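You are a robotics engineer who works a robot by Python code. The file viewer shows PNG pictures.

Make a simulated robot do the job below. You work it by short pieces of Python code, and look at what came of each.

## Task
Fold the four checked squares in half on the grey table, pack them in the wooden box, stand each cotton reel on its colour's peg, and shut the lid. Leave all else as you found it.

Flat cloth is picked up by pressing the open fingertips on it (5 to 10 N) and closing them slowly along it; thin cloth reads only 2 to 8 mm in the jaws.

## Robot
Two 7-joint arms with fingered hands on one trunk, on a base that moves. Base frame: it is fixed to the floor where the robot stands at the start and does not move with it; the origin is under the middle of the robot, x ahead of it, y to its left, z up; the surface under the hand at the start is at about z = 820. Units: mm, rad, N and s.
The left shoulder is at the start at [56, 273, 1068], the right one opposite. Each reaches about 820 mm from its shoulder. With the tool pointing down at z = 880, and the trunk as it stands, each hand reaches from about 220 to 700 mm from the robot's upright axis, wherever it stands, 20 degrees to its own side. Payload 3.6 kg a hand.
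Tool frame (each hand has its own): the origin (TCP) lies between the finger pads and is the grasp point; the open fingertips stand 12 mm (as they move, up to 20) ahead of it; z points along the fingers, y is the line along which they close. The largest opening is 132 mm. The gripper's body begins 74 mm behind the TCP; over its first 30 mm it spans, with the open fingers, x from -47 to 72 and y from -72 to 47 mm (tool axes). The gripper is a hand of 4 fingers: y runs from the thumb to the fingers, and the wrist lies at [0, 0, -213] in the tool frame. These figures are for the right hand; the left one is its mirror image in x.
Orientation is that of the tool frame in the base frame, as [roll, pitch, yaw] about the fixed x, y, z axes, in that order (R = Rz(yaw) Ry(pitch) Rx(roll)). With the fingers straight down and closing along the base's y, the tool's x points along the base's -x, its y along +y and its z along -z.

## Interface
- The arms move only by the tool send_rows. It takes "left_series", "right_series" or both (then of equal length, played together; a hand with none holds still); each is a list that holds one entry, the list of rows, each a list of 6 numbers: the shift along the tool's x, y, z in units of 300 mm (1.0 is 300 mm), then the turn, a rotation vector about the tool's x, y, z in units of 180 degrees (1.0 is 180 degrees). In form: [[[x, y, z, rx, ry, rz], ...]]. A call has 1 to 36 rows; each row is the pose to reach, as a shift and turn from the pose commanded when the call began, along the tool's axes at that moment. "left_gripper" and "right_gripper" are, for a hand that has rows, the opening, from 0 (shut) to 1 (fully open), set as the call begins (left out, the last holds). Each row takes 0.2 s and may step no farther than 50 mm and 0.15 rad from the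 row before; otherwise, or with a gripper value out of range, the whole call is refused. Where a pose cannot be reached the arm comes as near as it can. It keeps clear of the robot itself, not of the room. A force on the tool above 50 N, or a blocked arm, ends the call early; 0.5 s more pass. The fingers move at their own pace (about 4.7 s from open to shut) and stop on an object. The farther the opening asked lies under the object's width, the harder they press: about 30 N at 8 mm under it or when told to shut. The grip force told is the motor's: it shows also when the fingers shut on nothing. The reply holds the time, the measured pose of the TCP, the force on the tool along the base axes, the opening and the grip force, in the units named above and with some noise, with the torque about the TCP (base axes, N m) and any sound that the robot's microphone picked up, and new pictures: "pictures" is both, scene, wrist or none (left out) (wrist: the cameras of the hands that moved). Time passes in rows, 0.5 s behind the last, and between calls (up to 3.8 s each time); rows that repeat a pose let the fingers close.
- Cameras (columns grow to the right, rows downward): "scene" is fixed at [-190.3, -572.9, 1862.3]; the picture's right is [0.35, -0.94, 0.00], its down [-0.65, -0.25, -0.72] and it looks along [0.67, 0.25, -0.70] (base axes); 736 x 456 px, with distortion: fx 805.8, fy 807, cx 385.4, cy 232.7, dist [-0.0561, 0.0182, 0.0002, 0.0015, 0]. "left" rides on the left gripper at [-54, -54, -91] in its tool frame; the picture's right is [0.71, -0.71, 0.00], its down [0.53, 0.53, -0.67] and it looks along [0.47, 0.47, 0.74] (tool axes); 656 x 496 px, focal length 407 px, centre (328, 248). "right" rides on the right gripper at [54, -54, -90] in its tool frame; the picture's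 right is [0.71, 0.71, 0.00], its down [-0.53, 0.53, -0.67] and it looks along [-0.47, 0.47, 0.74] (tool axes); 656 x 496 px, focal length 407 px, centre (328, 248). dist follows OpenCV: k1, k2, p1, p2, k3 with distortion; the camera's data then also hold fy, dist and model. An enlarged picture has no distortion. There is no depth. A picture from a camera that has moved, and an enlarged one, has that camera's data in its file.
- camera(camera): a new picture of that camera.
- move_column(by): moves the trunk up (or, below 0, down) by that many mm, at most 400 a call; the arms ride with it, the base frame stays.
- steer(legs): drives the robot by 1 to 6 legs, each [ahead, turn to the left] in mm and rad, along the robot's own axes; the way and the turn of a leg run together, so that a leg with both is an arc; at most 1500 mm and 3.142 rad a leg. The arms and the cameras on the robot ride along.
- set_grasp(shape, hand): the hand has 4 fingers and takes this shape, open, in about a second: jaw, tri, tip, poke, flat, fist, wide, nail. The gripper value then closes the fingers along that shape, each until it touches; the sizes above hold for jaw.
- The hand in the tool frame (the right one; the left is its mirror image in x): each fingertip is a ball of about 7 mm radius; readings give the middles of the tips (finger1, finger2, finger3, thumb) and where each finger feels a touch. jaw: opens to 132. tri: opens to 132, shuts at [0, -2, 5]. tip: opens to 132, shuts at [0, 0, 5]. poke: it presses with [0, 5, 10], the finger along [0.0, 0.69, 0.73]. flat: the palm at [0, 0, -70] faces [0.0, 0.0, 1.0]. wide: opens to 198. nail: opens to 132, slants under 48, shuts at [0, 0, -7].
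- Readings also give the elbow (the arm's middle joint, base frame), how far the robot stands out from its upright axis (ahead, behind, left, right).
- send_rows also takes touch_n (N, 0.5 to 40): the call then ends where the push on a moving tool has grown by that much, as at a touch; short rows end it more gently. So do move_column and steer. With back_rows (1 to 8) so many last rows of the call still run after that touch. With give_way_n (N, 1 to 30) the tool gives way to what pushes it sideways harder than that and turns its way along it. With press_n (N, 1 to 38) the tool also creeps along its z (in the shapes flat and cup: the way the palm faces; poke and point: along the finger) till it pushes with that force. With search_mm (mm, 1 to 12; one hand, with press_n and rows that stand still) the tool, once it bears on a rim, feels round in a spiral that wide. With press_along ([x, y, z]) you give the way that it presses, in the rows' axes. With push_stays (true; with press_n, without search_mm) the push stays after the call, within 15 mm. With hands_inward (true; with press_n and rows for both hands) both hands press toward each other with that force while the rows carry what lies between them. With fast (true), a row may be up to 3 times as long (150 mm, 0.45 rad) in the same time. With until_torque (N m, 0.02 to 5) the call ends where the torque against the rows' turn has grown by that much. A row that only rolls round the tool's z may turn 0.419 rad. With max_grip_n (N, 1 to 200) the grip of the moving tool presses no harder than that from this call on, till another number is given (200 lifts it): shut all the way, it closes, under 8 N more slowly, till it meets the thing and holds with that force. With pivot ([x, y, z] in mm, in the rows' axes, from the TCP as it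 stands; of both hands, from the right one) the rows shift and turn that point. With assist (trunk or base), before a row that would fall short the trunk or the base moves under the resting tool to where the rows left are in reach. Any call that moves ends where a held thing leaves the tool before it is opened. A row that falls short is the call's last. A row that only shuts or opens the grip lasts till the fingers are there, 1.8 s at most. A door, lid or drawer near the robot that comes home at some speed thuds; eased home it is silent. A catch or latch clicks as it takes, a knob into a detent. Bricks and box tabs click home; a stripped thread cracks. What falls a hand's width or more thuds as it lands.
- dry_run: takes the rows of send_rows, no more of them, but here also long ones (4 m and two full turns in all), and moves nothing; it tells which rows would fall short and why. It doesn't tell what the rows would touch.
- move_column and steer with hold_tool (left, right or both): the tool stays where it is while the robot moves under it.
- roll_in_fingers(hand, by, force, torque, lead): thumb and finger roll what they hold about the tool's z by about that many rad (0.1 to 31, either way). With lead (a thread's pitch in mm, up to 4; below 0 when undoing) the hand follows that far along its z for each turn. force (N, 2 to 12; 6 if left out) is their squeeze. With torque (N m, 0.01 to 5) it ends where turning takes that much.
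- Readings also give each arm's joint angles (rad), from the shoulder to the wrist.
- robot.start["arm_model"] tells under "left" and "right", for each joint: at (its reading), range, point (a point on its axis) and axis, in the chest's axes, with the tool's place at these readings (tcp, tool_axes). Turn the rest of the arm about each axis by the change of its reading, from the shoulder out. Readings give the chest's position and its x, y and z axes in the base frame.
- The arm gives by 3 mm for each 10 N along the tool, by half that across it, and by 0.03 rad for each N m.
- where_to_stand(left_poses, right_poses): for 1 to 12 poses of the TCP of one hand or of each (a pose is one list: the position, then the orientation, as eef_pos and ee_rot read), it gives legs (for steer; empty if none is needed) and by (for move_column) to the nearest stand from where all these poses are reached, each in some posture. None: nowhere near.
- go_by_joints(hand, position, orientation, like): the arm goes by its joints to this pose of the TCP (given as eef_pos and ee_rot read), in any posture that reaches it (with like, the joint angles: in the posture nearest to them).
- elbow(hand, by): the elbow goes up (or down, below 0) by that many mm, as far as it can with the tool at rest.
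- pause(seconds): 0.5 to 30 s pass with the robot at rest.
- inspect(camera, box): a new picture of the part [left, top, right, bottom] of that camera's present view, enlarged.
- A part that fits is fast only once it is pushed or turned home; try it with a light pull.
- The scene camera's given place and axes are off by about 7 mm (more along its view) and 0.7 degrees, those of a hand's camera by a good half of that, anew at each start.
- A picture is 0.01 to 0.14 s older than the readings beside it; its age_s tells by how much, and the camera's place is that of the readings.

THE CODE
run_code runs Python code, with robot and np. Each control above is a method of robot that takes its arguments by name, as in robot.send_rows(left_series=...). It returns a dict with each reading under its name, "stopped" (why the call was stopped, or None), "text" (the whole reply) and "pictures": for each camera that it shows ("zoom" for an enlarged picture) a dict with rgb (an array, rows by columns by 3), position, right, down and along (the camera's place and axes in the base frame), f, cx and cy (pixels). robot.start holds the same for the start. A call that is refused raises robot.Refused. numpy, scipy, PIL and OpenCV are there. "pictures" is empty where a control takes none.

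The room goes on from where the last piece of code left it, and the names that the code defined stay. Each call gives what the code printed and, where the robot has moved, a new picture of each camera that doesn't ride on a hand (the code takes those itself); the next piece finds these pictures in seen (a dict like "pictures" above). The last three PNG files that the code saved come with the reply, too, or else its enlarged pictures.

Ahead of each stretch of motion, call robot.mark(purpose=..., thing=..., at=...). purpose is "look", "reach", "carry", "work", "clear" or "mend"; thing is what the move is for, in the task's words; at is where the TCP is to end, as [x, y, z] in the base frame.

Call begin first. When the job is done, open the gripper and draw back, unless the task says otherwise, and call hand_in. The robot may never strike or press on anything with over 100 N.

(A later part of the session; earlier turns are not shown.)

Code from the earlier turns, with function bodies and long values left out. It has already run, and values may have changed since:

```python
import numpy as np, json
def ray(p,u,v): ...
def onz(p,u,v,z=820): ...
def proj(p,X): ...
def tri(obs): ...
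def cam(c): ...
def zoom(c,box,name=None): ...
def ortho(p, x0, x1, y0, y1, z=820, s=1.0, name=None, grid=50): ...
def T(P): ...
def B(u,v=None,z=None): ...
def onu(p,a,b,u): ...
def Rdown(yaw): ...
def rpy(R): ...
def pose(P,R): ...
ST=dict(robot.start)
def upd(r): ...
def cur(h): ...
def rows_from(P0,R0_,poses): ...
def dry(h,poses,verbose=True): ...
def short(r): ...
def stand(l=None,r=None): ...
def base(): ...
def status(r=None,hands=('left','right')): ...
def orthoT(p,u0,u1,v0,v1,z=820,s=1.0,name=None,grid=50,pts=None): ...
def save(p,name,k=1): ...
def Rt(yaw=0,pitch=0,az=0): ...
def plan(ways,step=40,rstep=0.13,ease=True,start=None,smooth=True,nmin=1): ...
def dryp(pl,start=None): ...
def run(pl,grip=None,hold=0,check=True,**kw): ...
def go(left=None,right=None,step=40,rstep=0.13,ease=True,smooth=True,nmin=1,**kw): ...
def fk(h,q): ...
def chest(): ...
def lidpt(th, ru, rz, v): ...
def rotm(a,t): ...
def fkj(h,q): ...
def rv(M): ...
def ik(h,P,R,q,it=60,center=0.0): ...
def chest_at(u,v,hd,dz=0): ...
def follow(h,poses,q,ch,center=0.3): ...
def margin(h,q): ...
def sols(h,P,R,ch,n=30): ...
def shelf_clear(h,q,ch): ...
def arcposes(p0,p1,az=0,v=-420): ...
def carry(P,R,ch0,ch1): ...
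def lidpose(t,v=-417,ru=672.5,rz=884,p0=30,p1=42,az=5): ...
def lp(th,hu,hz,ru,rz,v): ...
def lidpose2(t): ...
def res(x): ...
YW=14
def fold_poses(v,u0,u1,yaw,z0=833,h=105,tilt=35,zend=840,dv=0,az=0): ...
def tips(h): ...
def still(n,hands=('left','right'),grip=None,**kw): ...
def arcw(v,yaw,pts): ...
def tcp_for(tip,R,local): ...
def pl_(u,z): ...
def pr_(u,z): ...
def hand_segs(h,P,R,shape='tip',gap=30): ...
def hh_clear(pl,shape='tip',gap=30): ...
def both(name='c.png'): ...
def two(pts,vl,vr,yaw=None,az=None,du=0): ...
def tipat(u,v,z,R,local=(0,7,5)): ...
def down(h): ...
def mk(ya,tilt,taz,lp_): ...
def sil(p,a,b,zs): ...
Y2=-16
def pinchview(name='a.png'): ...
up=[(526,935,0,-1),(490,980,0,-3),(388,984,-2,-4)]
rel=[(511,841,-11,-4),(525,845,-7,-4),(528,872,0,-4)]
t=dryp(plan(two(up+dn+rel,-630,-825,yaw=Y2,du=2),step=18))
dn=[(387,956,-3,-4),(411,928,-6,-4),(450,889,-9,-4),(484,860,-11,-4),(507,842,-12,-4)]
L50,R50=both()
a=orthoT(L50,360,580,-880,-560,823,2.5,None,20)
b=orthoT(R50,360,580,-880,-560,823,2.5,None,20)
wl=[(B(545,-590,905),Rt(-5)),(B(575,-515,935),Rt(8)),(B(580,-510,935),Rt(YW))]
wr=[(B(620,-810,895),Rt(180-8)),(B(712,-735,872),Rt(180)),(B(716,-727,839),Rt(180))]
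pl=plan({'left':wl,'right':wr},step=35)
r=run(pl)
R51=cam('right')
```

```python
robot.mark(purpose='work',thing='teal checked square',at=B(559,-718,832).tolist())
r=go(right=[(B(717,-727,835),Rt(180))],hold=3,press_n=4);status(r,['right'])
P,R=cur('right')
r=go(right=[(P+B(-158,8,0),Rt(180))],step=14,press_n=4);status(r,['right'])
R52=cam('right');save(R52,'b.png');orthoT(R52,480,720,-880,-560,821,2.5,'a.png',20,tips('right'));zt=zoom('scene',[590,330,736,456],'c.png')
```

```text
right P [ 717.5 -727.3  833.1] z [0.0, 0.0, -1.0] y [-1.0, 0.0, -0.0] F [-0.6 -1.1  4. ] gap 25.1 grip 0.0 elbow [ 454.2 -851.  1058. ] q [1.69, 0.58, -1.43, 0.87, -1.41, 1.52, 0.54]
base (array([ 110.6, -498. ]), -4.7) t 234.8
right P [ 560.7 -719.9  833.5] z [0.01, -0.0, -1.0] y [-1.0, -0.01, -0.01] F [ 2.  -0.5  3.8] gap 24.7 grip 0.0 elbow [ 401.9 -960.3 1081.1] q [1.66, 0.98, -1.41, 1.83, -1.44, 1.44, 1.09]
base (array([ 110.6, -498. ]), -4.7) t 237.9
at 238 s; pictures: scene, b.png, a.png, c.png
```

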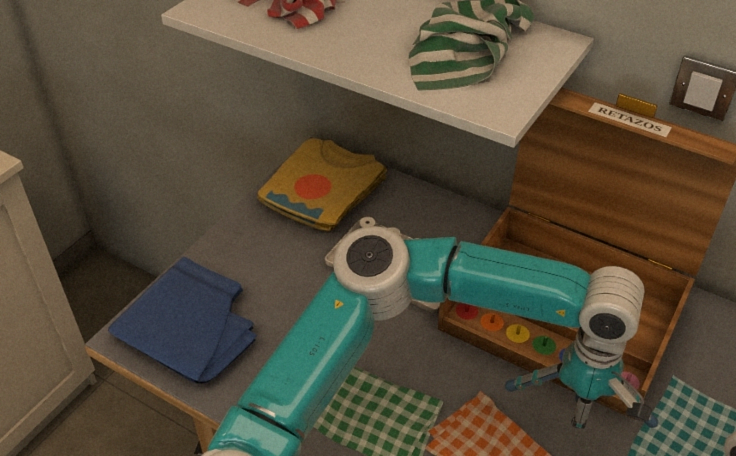

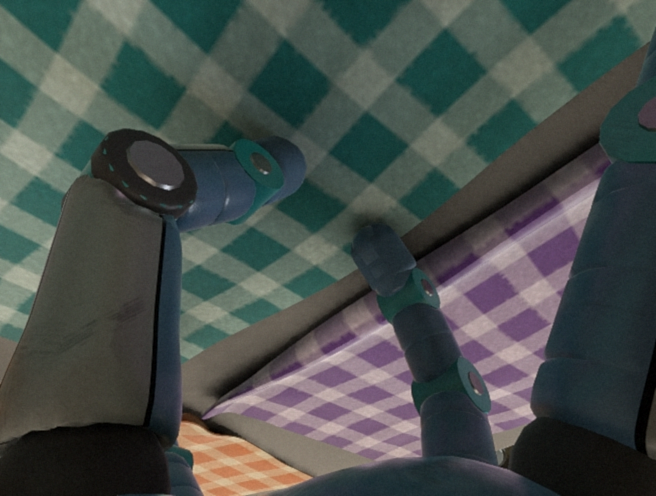

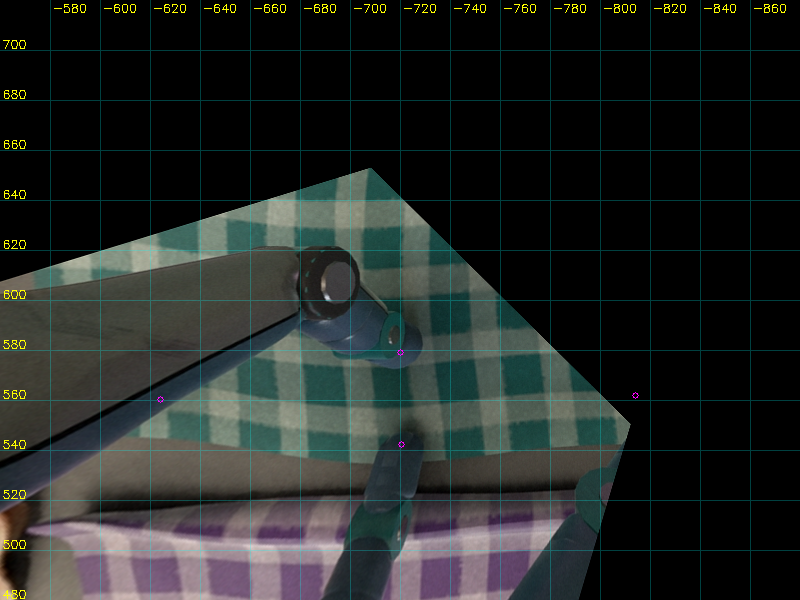

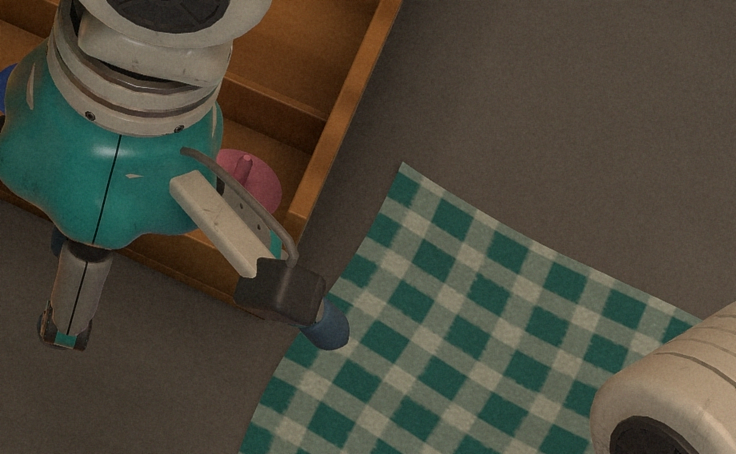

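```python
print('far-left',T(onz(zt,402,162,821)),'left edge',T(onz(zt,275,372,821)),T(onz(zt,238,453,821)))
orthoT(zt,620,820,-760,-540,821,3,'a.png',20)
def RL_t(t): return Rt(5,t,-85)
for t in (0,4,7):
  for v in (-612,-618):
    wl=[(B(620,-570,915),Rt(8,t/2,-85)),(B(652,v,875),RL_t(t)),(B(654,v,832),RL_t(t))]
    wr=[(B(575,-735,868),Rt(180+4)),(B(654,-816,872),Rt(180+22)),(B(654,-816,832),Rt(180+22))]
    pl=plan({'left':wl,'right':wr},step=25);print(t,v,hh_clear(pl,gap=50),dryp(pl)[:170])
```

```text
far-left [ 789.8 -600.7  821. ] left edge [ 658.  -586.8  821. ] [ 613.8 -586.   821. ]
0 -612 21.2 left hand would fall short: row 8, 9, 10, 11 (row 8: the arm would meet the robot's body; short by 7.0 mm and 0.0 rad; no clear posture reaches the last pose from here; i
0 -618 20.7 left hand would fall short: row 8, 9, 10, 11 (row 8: the arm would meet the robot's body; short by 12.0 mm and 0.017 rad; no clear posture reaches the last pose from here
4 -612 24.5 every row is in reach
4 -618 21.8 every row is in reach
7 -612 25.3 every row is in reach
7 -618 22.6 every row is in reach
at 238 s; pictures: scene, a.png
```

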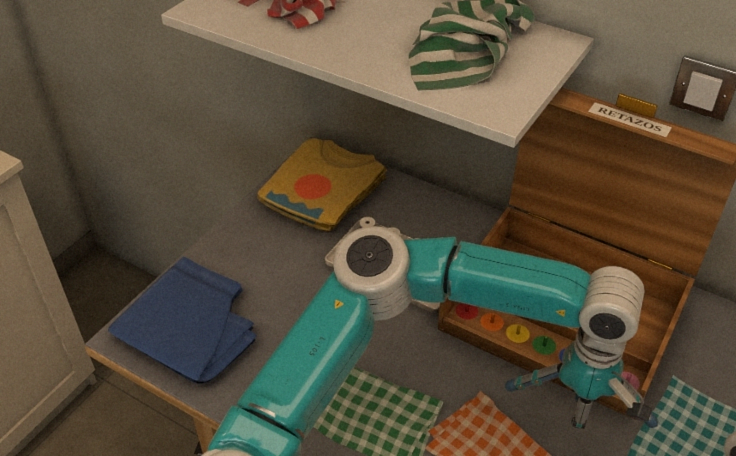

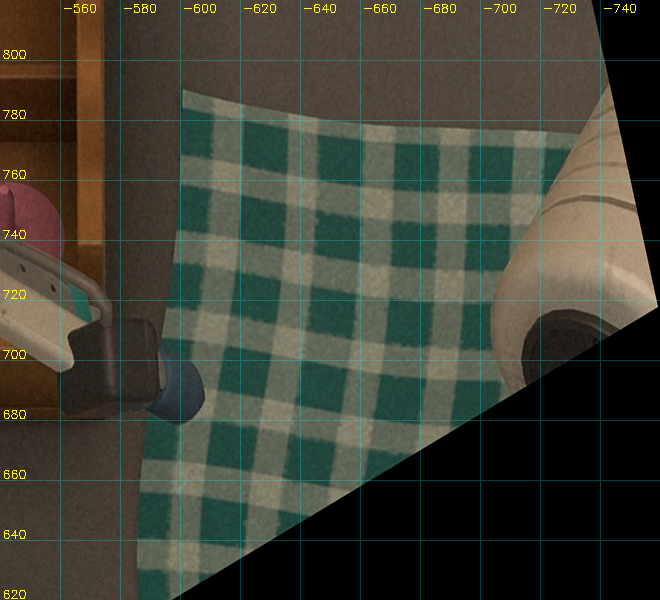

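```python
t=4
wl=[(B(620,-570,915),Rt(8,t/2,-85)),(B(650,-616,875),RL_t(t)),(B(652,-616,839),RL_t(t))]
wr=[(B(575,-735,868),Rt(180+4)),(B(653,-816,872),Rt(180+22)),(B(653,-816,839),Rt(180+22))]
robot.mark(purpose='reach',thing='teal checked square',at=B(652,-616,832).tolist())
r=go(left=wl,right=wr,step=25,grip={'left':47,'right':52});status(r)
L53,R53=both('b.png')
a=orthoT(L53,600,800,-700,-500,821,3,None,20,tips('left'));b=orthoT(R53,520,720,-890,-690,821,3,None,20,tips('right'))
save(np.hstack([a,b]),'a.png')
```

```text
left P [ 653.3 -615.6  838.6] z [0.01, -0.06, -1.0] y [1.0, 0.09, 0.0] F [-0.4  0.5  0.4] gap 44.8 grip 0.0 elbow [ 474.1 -372.5 1053. ] q [1.82, 0.07, -1.36, 0.64, -1.41, 1.5, -2.04]
right P [ 651.7 -816.6  837.2] z [-0.01, -0.0, -1.0] y [-0.93, -0.37, 0.01] F [ 0.2 -0.4  0.4] gap 52.1 grip 0.0 elbow [ 402.3 -962.3 1065.9] q [1.6, 0.97, -1.38, 1.36, -1.43, 1.52, 0.25]
base (array([ 110.6, -498. ]), -4.7) t 240.6
at 241 s; pictures: scene, b.png, a.png
```

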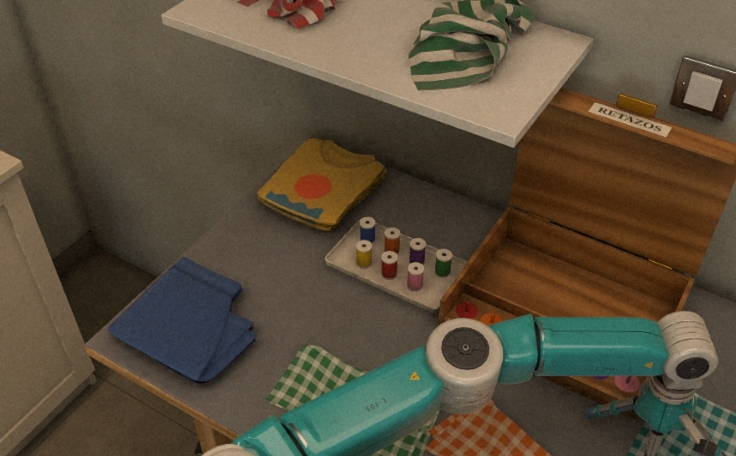

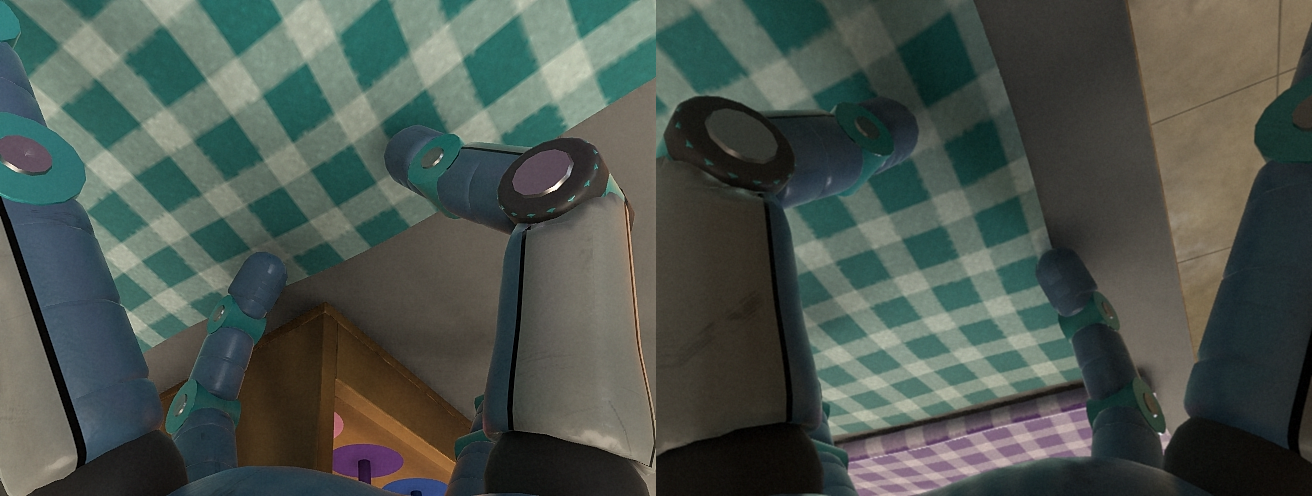

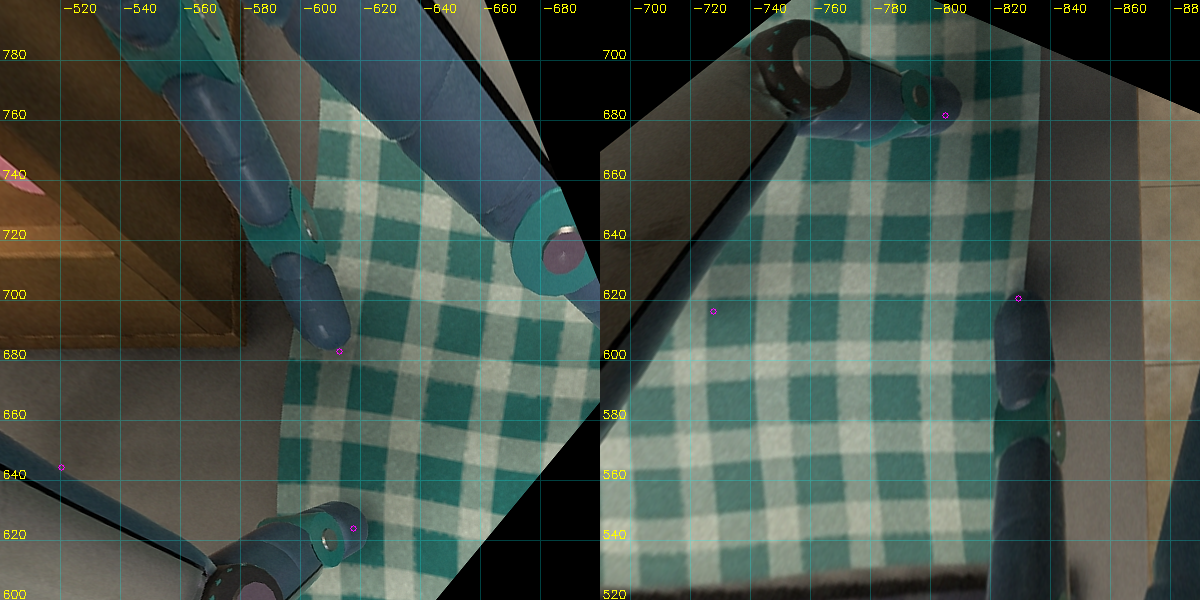

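```python
r=go(left=[(B(649,-617,836),RL_t(4))],right=[(B(644.5,-805,836),Rt(180+20))],hold=4,press_n=6,step=8);status(r)
assert min(ST['left_force'][2],ST['right_force'][2])>3
r=still(2,grip=0,press_n=6,max_grip_n=15);status(r);print(ST['left_fingertips'],ST['right_fingertips'])
pinchview();
```

```text
left P [ 649.  -617.3  830.5] z [0.01, -0.07, -1.0] y [1.0, 0.09, 0.0] F [-0.   1.9  5. ] gap 48.3 grip 0.1 elbow [ 477.4 -367.9 1049.1] q [1.8, 0.08, -1.36, 0.69, -1.42, 1.48, -2.01]
right P [ 645.  -805.3  833.2] z [0.01, -0.0, -1.0] y [-0.94, -0.34, -0.01] F [ 1.4 -2.7  7.9] gap 51.7 grip 0.2 elbow [ 402.4 -964.  1065. ] q [1.59, 0.97, -1.38, 1.41, -1.44, 1.49, 0.33]
base (array([ 110.6, -498. ]), -4.7) t 242.5
left P [ 648.2 -617.6  832.7] z [0.01, -0.07, -1.0] y [1.0, 0.09, -0.0] F [0.1 0.1 5.3] gap 0.0 grip 15.1 elbow [ 477.2 -366.9 1050. ] q [1.81, 0.09, -1.36, 0.7, -1.42, 1.48, -2.01]
right P [ 645.1 -803.8  834.4] z [0.01, -0.0, -1.0] y [-0.94, -0.34, -0.0] F [ 1.8 -0.3  5.6] gap 0.0 grip 15.0 elbow [ 402.6 -963.1 1066. ] q [1.6, 0.97, -1.38, 1.42, -1.44, 1.49, 0.34]
base (array([ 110.6, -498. ]), -4.7) t 245.8
[[-81.4, -0.4, 1.1], [0.7, 10.2, 6.2], [84.2, -0.5, 0.1], [-0.2, -3.0, 7.3]] [[81.0, -0.3, 1.9], [0.1, 9.5, 5.9], [-80.4, 0.7, 1.9], [0.1, -2.8, 6.4]]
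at 246 s; pictures: scene, a.png
```

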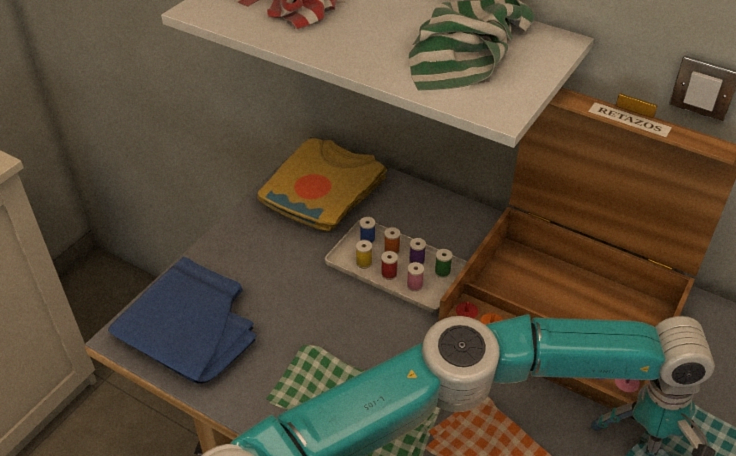

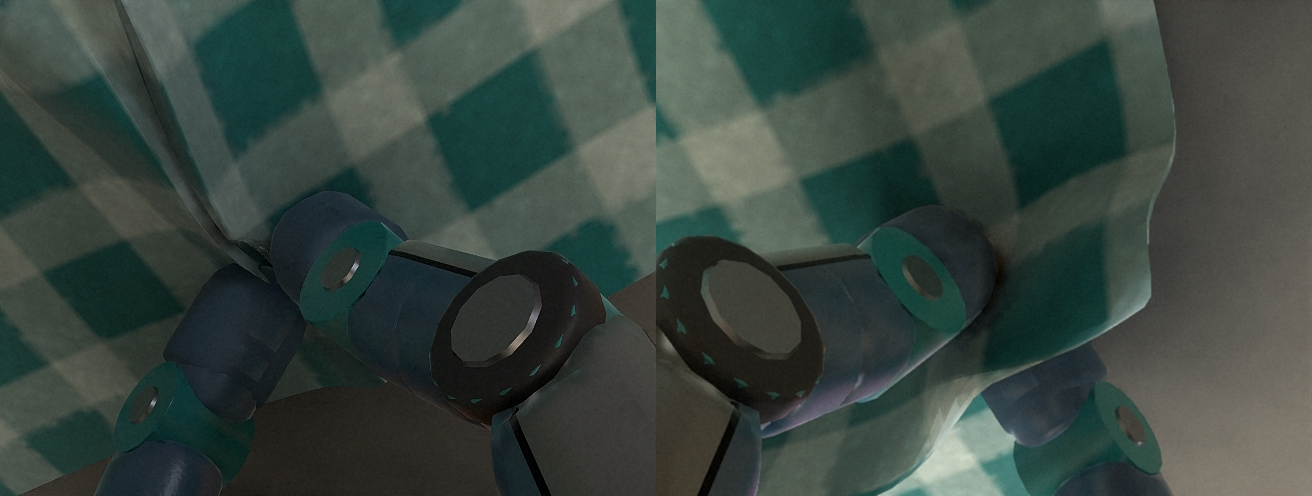

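```python
pinchview()
```

```text
at 246 s; pictures: a.png
```

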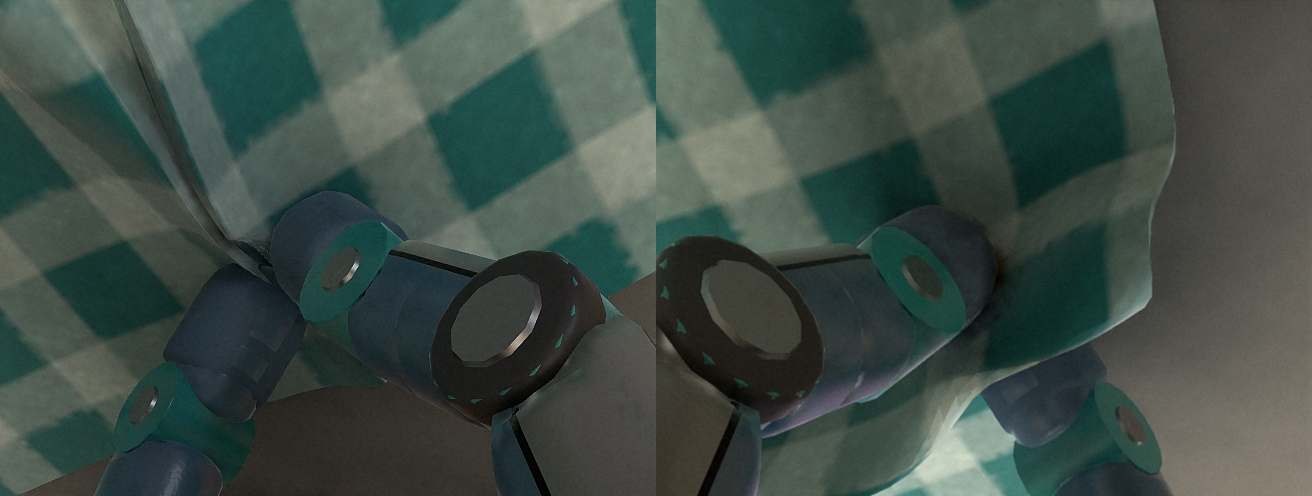

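```python
status()
robot.mark(purpose='work',thing='teal checked square',at=(cur('left')[0]+[0,0,25]).tolist())
Pl,Rl=cur('left');Pr,Rr=cur('right')
r=go(left=[(Pl+[0,0,24],Rl)],right=[(Pr+[0,0,24],Rr)],step=10)
status(r)
pinchview(); both('c.png')
```

```text
left P [ 648.2 -617.6  832.7] z [0.01, -0.07, -1.0] y [1.0, 0.09, -0.0] F [0.1 0.1 5.3] gap 0.0 grip 15.1 elbow [ 477.2 -366.9 1050. ] q [1.81, 0.09, -1.36, 0.7, -1.42, 1.48, -2.01]
right P [ 645.1 -803.8  834.4] z [0.01, -0.0, -1.0] y [-0.94, -0.34, -0.0] F [ 1.8 -0.3  5.6] gap 0.0 grip 15.0 elbow [ 402.6 -963.1 1066. ] q [1.6, 0.97, -1.38, 1.42, -1.44, 1.49, 0.34]
base (array([ 110.6, -498. ]), -4.7) t 245.8
left P [ 648.4 -617.9  853.9] z [0.0, -0.07, -1.0] y [1.0, 0.09, -0.0] F [-0.5  0.3  0.5] gap 0.0 grip 15.0 elbow [ 475.4 -369.  1062.1] q [1.84, 0.09, -1.35, 0.68, -1.4, 1.52, -2.02]
right P [ 644.6 -805.   855. ] z [0.0, -0.0, -1.0] y [-0.94, -0.35, -0.0] F [ 0.4 -0.1  0.1] gap 0.0 grip 14.7 elbow [ 400.5 -963.6 1075.9] q [1.63, 0.98, -1.36, 1.41, -1.42, 1.54, 0.33]
base (array([ 110.6, -498. ]), -4.7) t 247.6
at 248 s; pictures: scene, a.png, c.png
```

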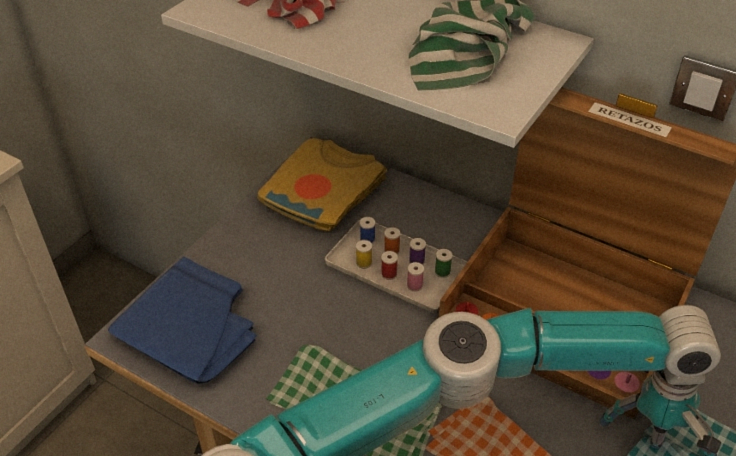

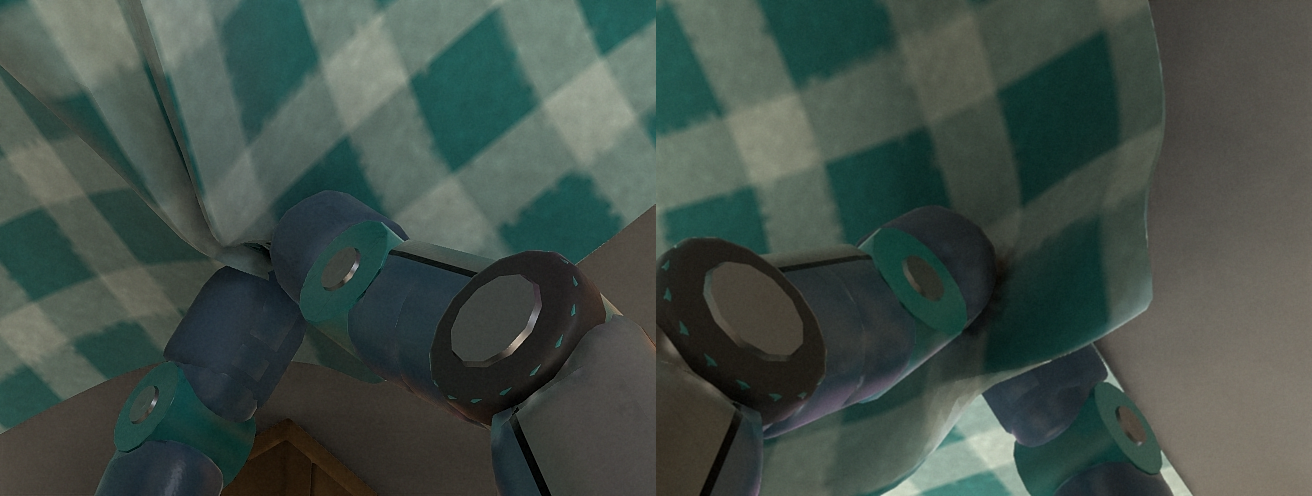

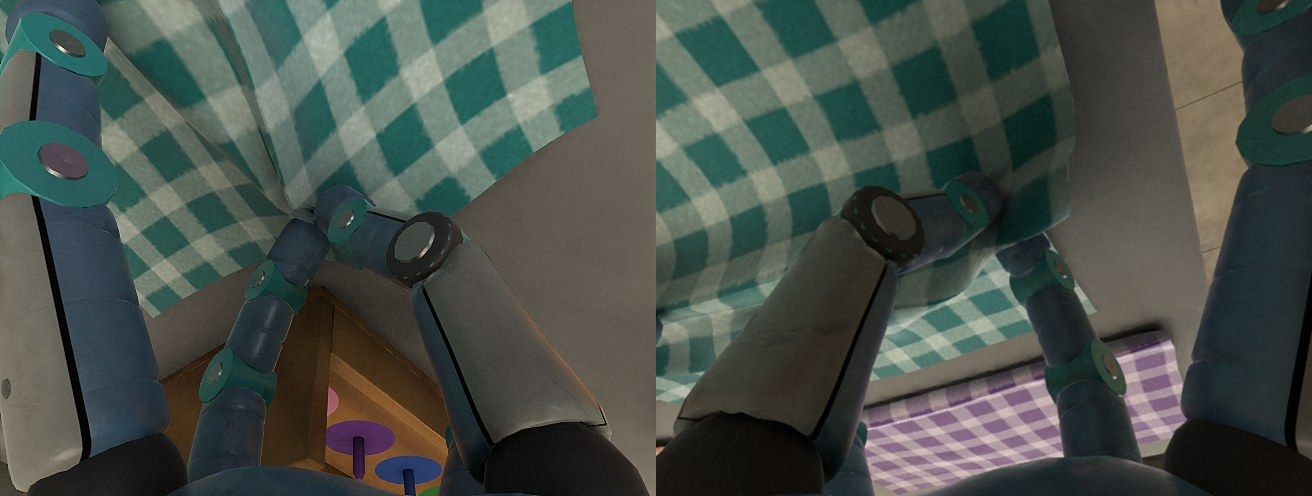

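```python
def RLx(fw,lat=4,yaw=5):
    # left: lean forward fw and to the right lat
    t=np.hypot(fw,lat);az=np.degrees(np.arctan2(-lat,fw))
    return Rt(yaw,t,az)
def RRx(fw,yaw=200): return Rt(yaw,fw,0)
def tealway(pts):
    return dict(left=[(B(u,-618+dv,z),RLx(f,l)) for u,z,f,l,dv in pts],right=[(B(u-3,-805+dv,z),RRx(f)) for u,z,f,l,dv in pts])
for ut,f in [(660,6),(675,10),(685,14),(695,18)]:
    pts=[(650,920,2,5,0),((650+ut)/2+5,975,f*0.6,6,0),(ut,984,f,6,0)]
    pl=plan(tealway(pts),step=30)
    print(ut,f,hh_clear(pl,'tip',0),dryp(pl)[:300])
```

```text
660 6 22.5 left hand would fall short: row 5, 6 (row 5: the arm would meet the robot's body; short by 25.0 mm and 0.017 rad; the last pose is in reach with the trunk moved by 50.0 mm; with assist the robot looks for a place from which the rows are in reach)
675 10 22.6 left hand would fall short: row 5, 6 (row 5: the arm would meet the robot's body; short by 22.0 mm and 0.035 rad; the last pose is in reach with the trunk moved by 50.0 mm; with assist the robot looks for a place from which the rows are in reach)
685 14 22.6 left hand would fall short: row 5 (row 5: the arm would meet the robot's body; short by 13.0 mm and 0.035 rad; another posture of the arm reaches the last pose; with assist the robot looks for a place from which the rows are in reach)
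695 18 22.7 every row is in reach
at 248 s; pictures: scene
```

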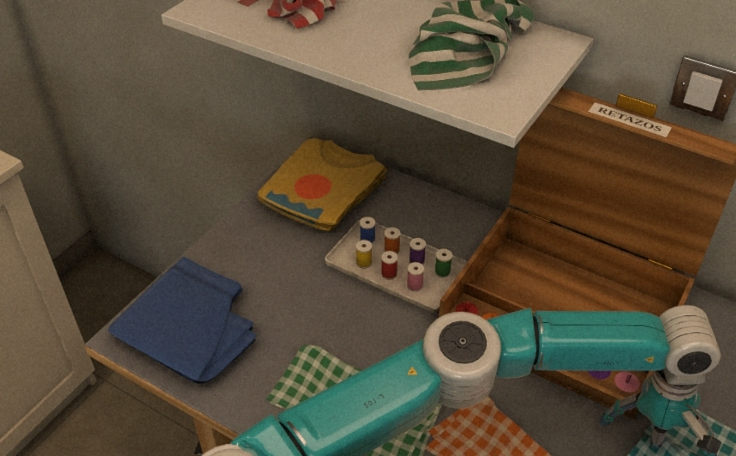

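```python
up=[(652,915,4,5,0),(678,970,12,6,-2),(695,984,18,6,-3)]
dn=[(693,956,20,6,-3),(669,928,24,6,-2),(630,889,28,6,0),(596,860,30,6,0),(573,842,32,6,0)]
pl=plan(tealway(up+dn),step=30);print(hh_clear(pl,'tip',0),dryp(pl)[:400])
robot.mark(purpose='work',thing='teal checked square',at=B(695,-621,984).tolist())
r=go(**tealway(up),step=26,hold=2)
status(r);pinchview();both('c.png')
```

```text
22.8 every row is in reach
left P [ 695.  -619.8  984.7] z [0.31, -0.1, -0.94] y [0.95, 0.11, 0.3] F [-0.5  0.5  0.6] gap 0.0 grip 14.8 elbow [ 461.  -367.8 1132. ] q [2.06, 0.16, -1.34, 0.67, -1.49, 1.48, -2.02]
right P [ 691.2 -808.3  985.2] z [0.31, 0.0, -0.95] y [-0.89, -0.34, -0.29] F [0.4 0.1 0. ] gap 0.0 grip 14.9 elbow [ 387.2 -962.8 1125.9] q [1.8, 1.04, -1.27, 1.38, -1.51, 1.52, 0.32]
base (array([ 110.6, -498. ]), -4.7) t 249.6
at 250 s; pictures: scene, a.png, c.png
```

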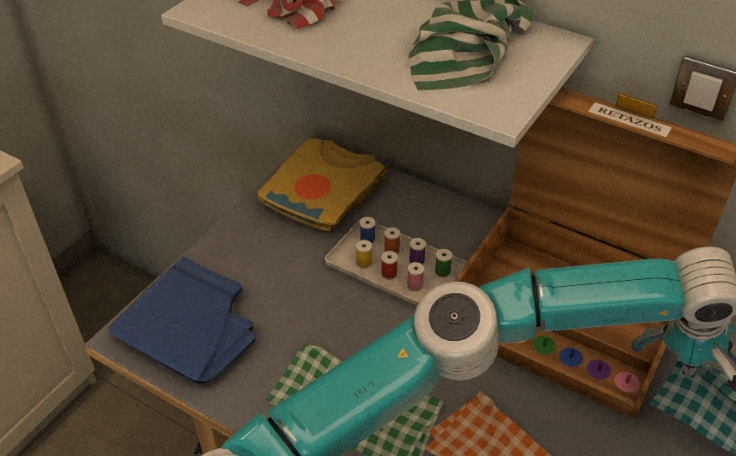

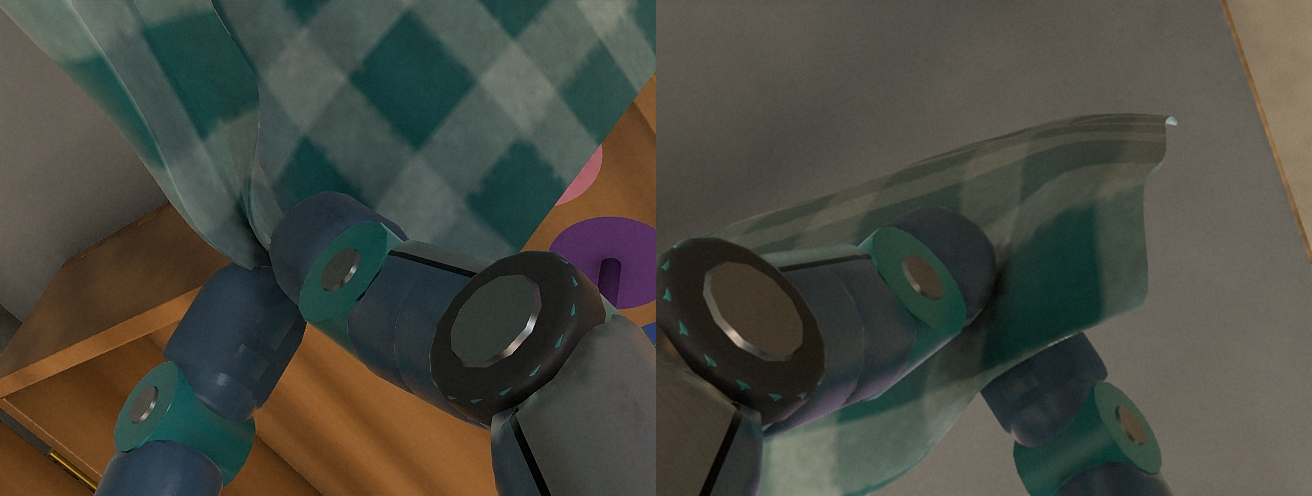

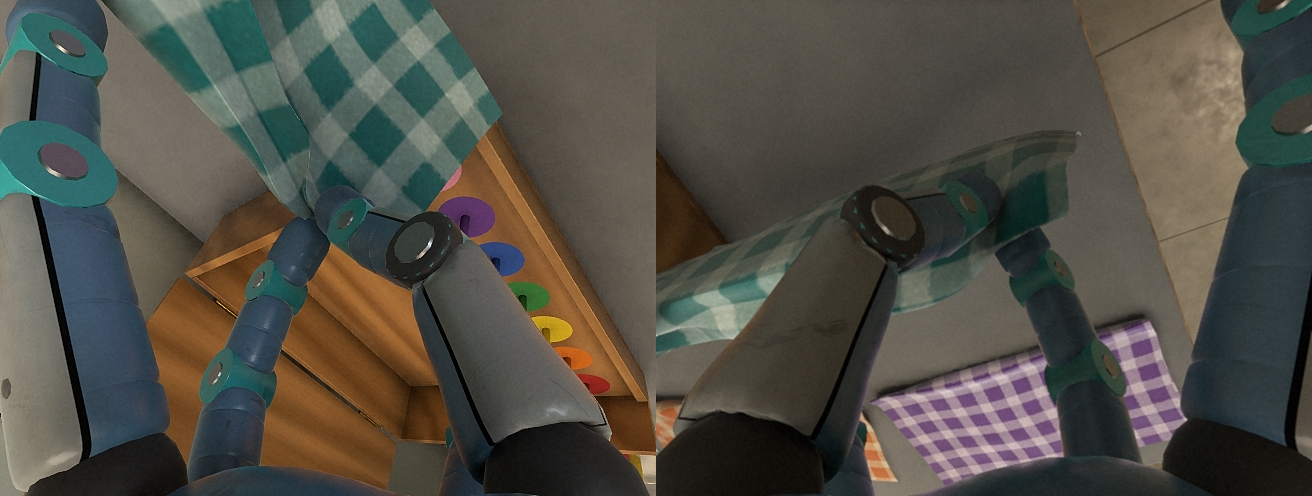

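```python
robot.mark(purpose='work',thing='teal checked square',at=B(573,-618,842).tolist())
r=go(**tealway(dn),step=20,hold=1)
status(r);both('c.png');zoom('scene',[520,300,736,456],'a.png')
```

```text
left P [ 572.2 -618.1  842.3] z [0.53, -0.1, -0.84] y [0.85, 0.11, 0.52] F [-0.   1.8  1. ] gap 0.0 grip 15.3 elbow [ 487.2 -321.2 1108. ] q [1.95, 0.29, -1.57, 1.65, -1.92, 1.31, -1.11]
right P [ 571.8 -803.8  844.7] z [0.53, 0.0, -0.85] y [-0.8, -0.33, -0.51] F [ 3.  -0.5  7.5] gap 0.0 grip 15.1 elbow [  308.3 -1047.7  1077. ] q [1.48, 1.37, -1.35, 2.26, -2.05, 1.17, 0.95]
base (array([ 110.6, -498. ]), -4.7) t 252.9
  > right_touch: [-, -, [-81.8, 4.6, 7.6], -]
at 253 s; pictures: scene, c.png, a.png
```

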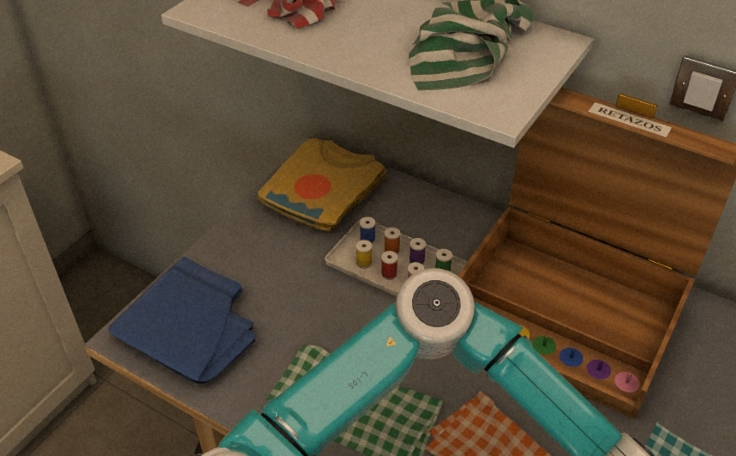

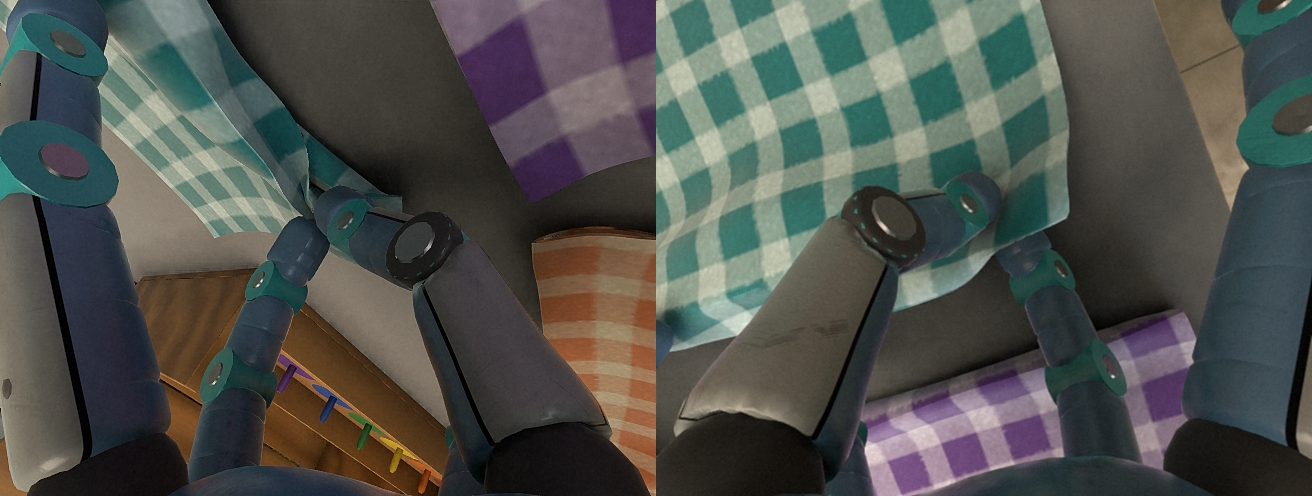

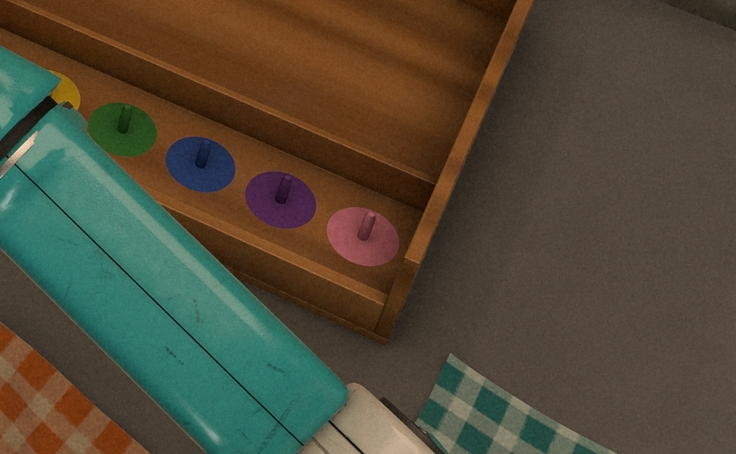

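```python
robot.mark(purpose='clear',thing='teal checked square',at=B(560,-618,905).tolist())
rel=[(571,845,30,6,0),(562,848,28,6,0),(550,853,26,6,0)]
r=go(**tealway(rel),step=5,grip=26)
status(r)
r=go(**tealway([(546,872,20,5,0),(556,915,10,4,0)]),step=22,grip=36)
status(r);a,b=both('c.png')
im=np.hstack([orthoT(a,360,760,-900,-540,824,1.6),orthoT(b,360,760,-900,-540,824,1.6)]);save(im,'a.png')
```

```text
left P [ 550.1 -618.   852.9] z [0.44, -0.1, -0.89] y [0.9, 0.11, 0.43] F [-0.4  1.   0. ] gap 27.7 grip 0.0 elbow [ 487.1 -316.2 1113.1] q [1.96, 0.31, -1.51, 1.66, -1.8, 1.33, -1.15]
right P [ 546.2 -806.   849. ] z [0.44, -0.01, -0.9] y [-0.85, -0.35, -0.41] F [ 0.5 -0.3  0.3] gap 27.0 grip 0.0 elbow [  303.4 -1048.5  1086. ] q [1.51, 1.4, -1.34, 2.28, -1.89, 1.24, 0.88]
base (array([ 110.6, -498. ]), -4.7) t 254.7
left P [ 556.1 -618.3  914.7] z [0.17, -0.08, -0.98] y [0.98, 0.09, 0.16] F [-0.1  0.4  0.2] gap 37.6 grip 0.0 elbow [ 484.9 -314.6 1124. ] q [1.97, 0.32, -1.35, 1.38, -1.44, 1.47, -1.5]
right P [ 552.6 -804.6  915.4] z [0.17, 0.0, -0.98] y [-0.92, -0.35, -0.16] F [ 0.4 -0.2  0.3] gap 35.7 grip 0.1 elbow [  327.6 -1024.9  1117.1] q [1.7, 1.31, -1.3, 1.98, -1.42, 1.48, 0.61]
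base (array([ 110.6, -498. ]), -4.7) t 256.1
at 256 s; pictures: scene, c.png, a.png
```

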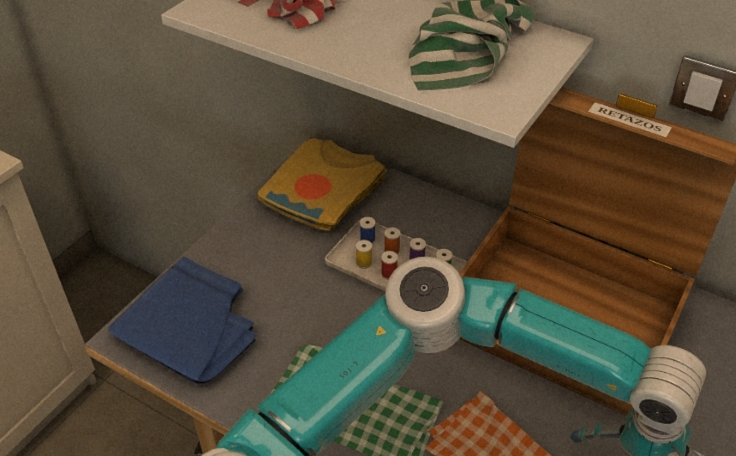

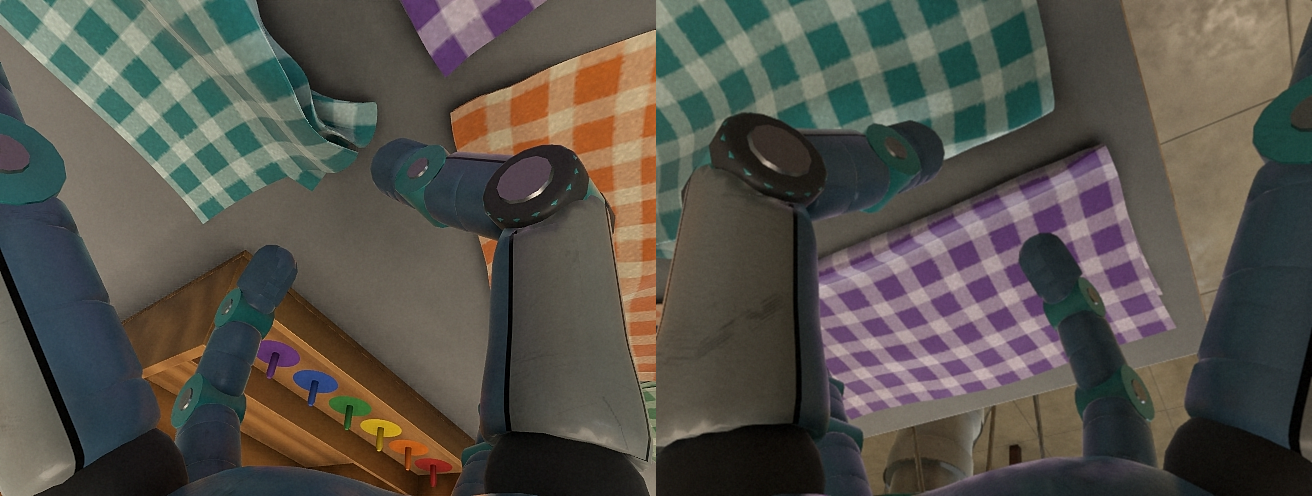

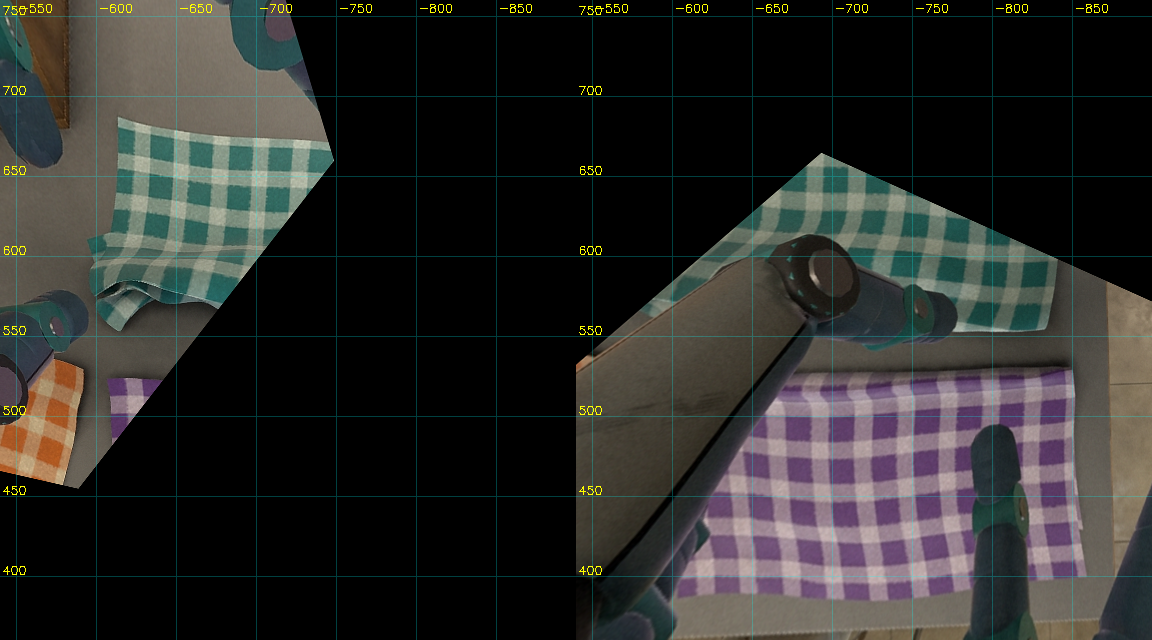

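```python
z1=zoom('left',[150,30,410,230]);z2=zoom('scene',[600,380,736,456]);save(z1,'a.png',1.6);save(z2,'b.png')
z3=zoom('left',[0,0,400,300]);save(z3,'c.png',1.6)
```

```text
at 256 s; pictures: a.png, b.png, c.png
```

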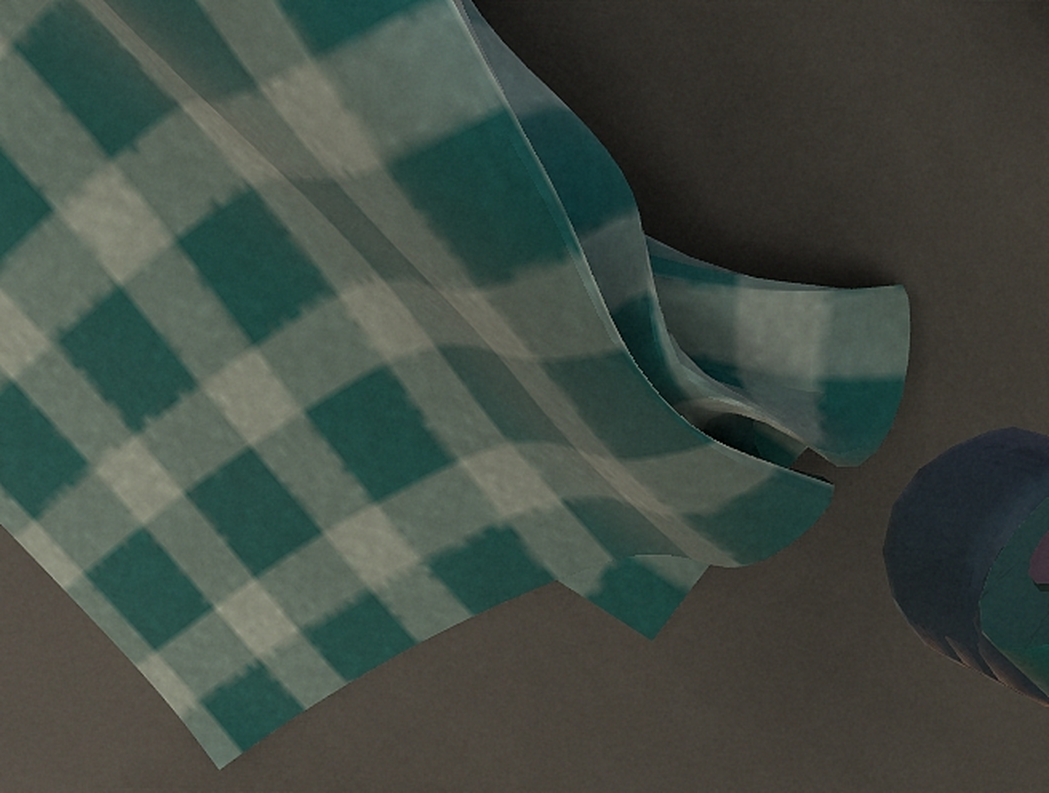

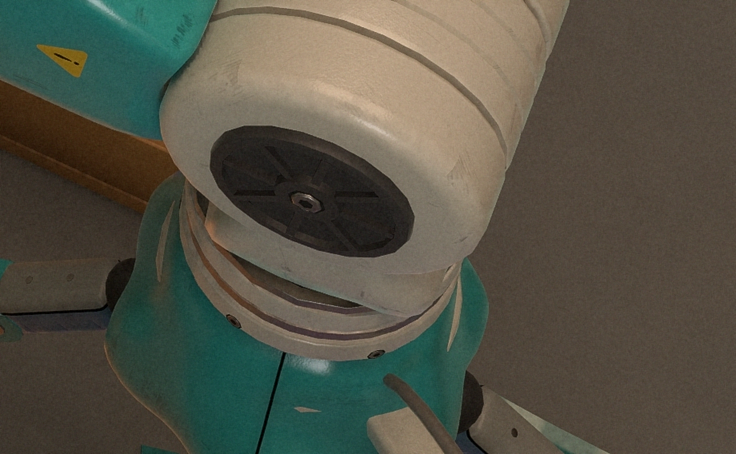

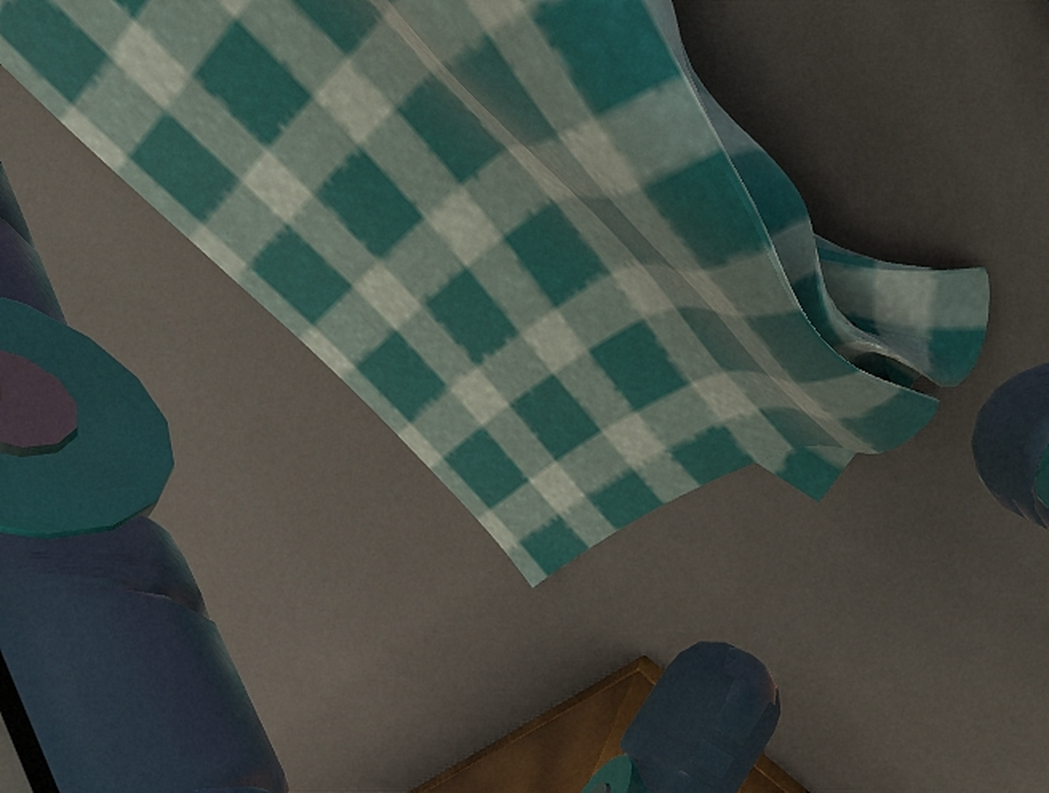

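```python
a=zoom('left',[100,0,420,240]);print(T(a['position']))
save(orthoT(a,530,700,-740,-580,824,5,grid=20),'a.png')
b=cam('right');print(T(b['position']))
bz=zoom('right',[0,0,420,320]);save(orthoT(bz,500,680,-860,-640,824,4.5,grid=20),'b.png')
```

```text
[ 492.3 -670.1  998.9]
[ 605.9 -836.9 1017.3]
at 256 s; pictures: a.png, b.png
```

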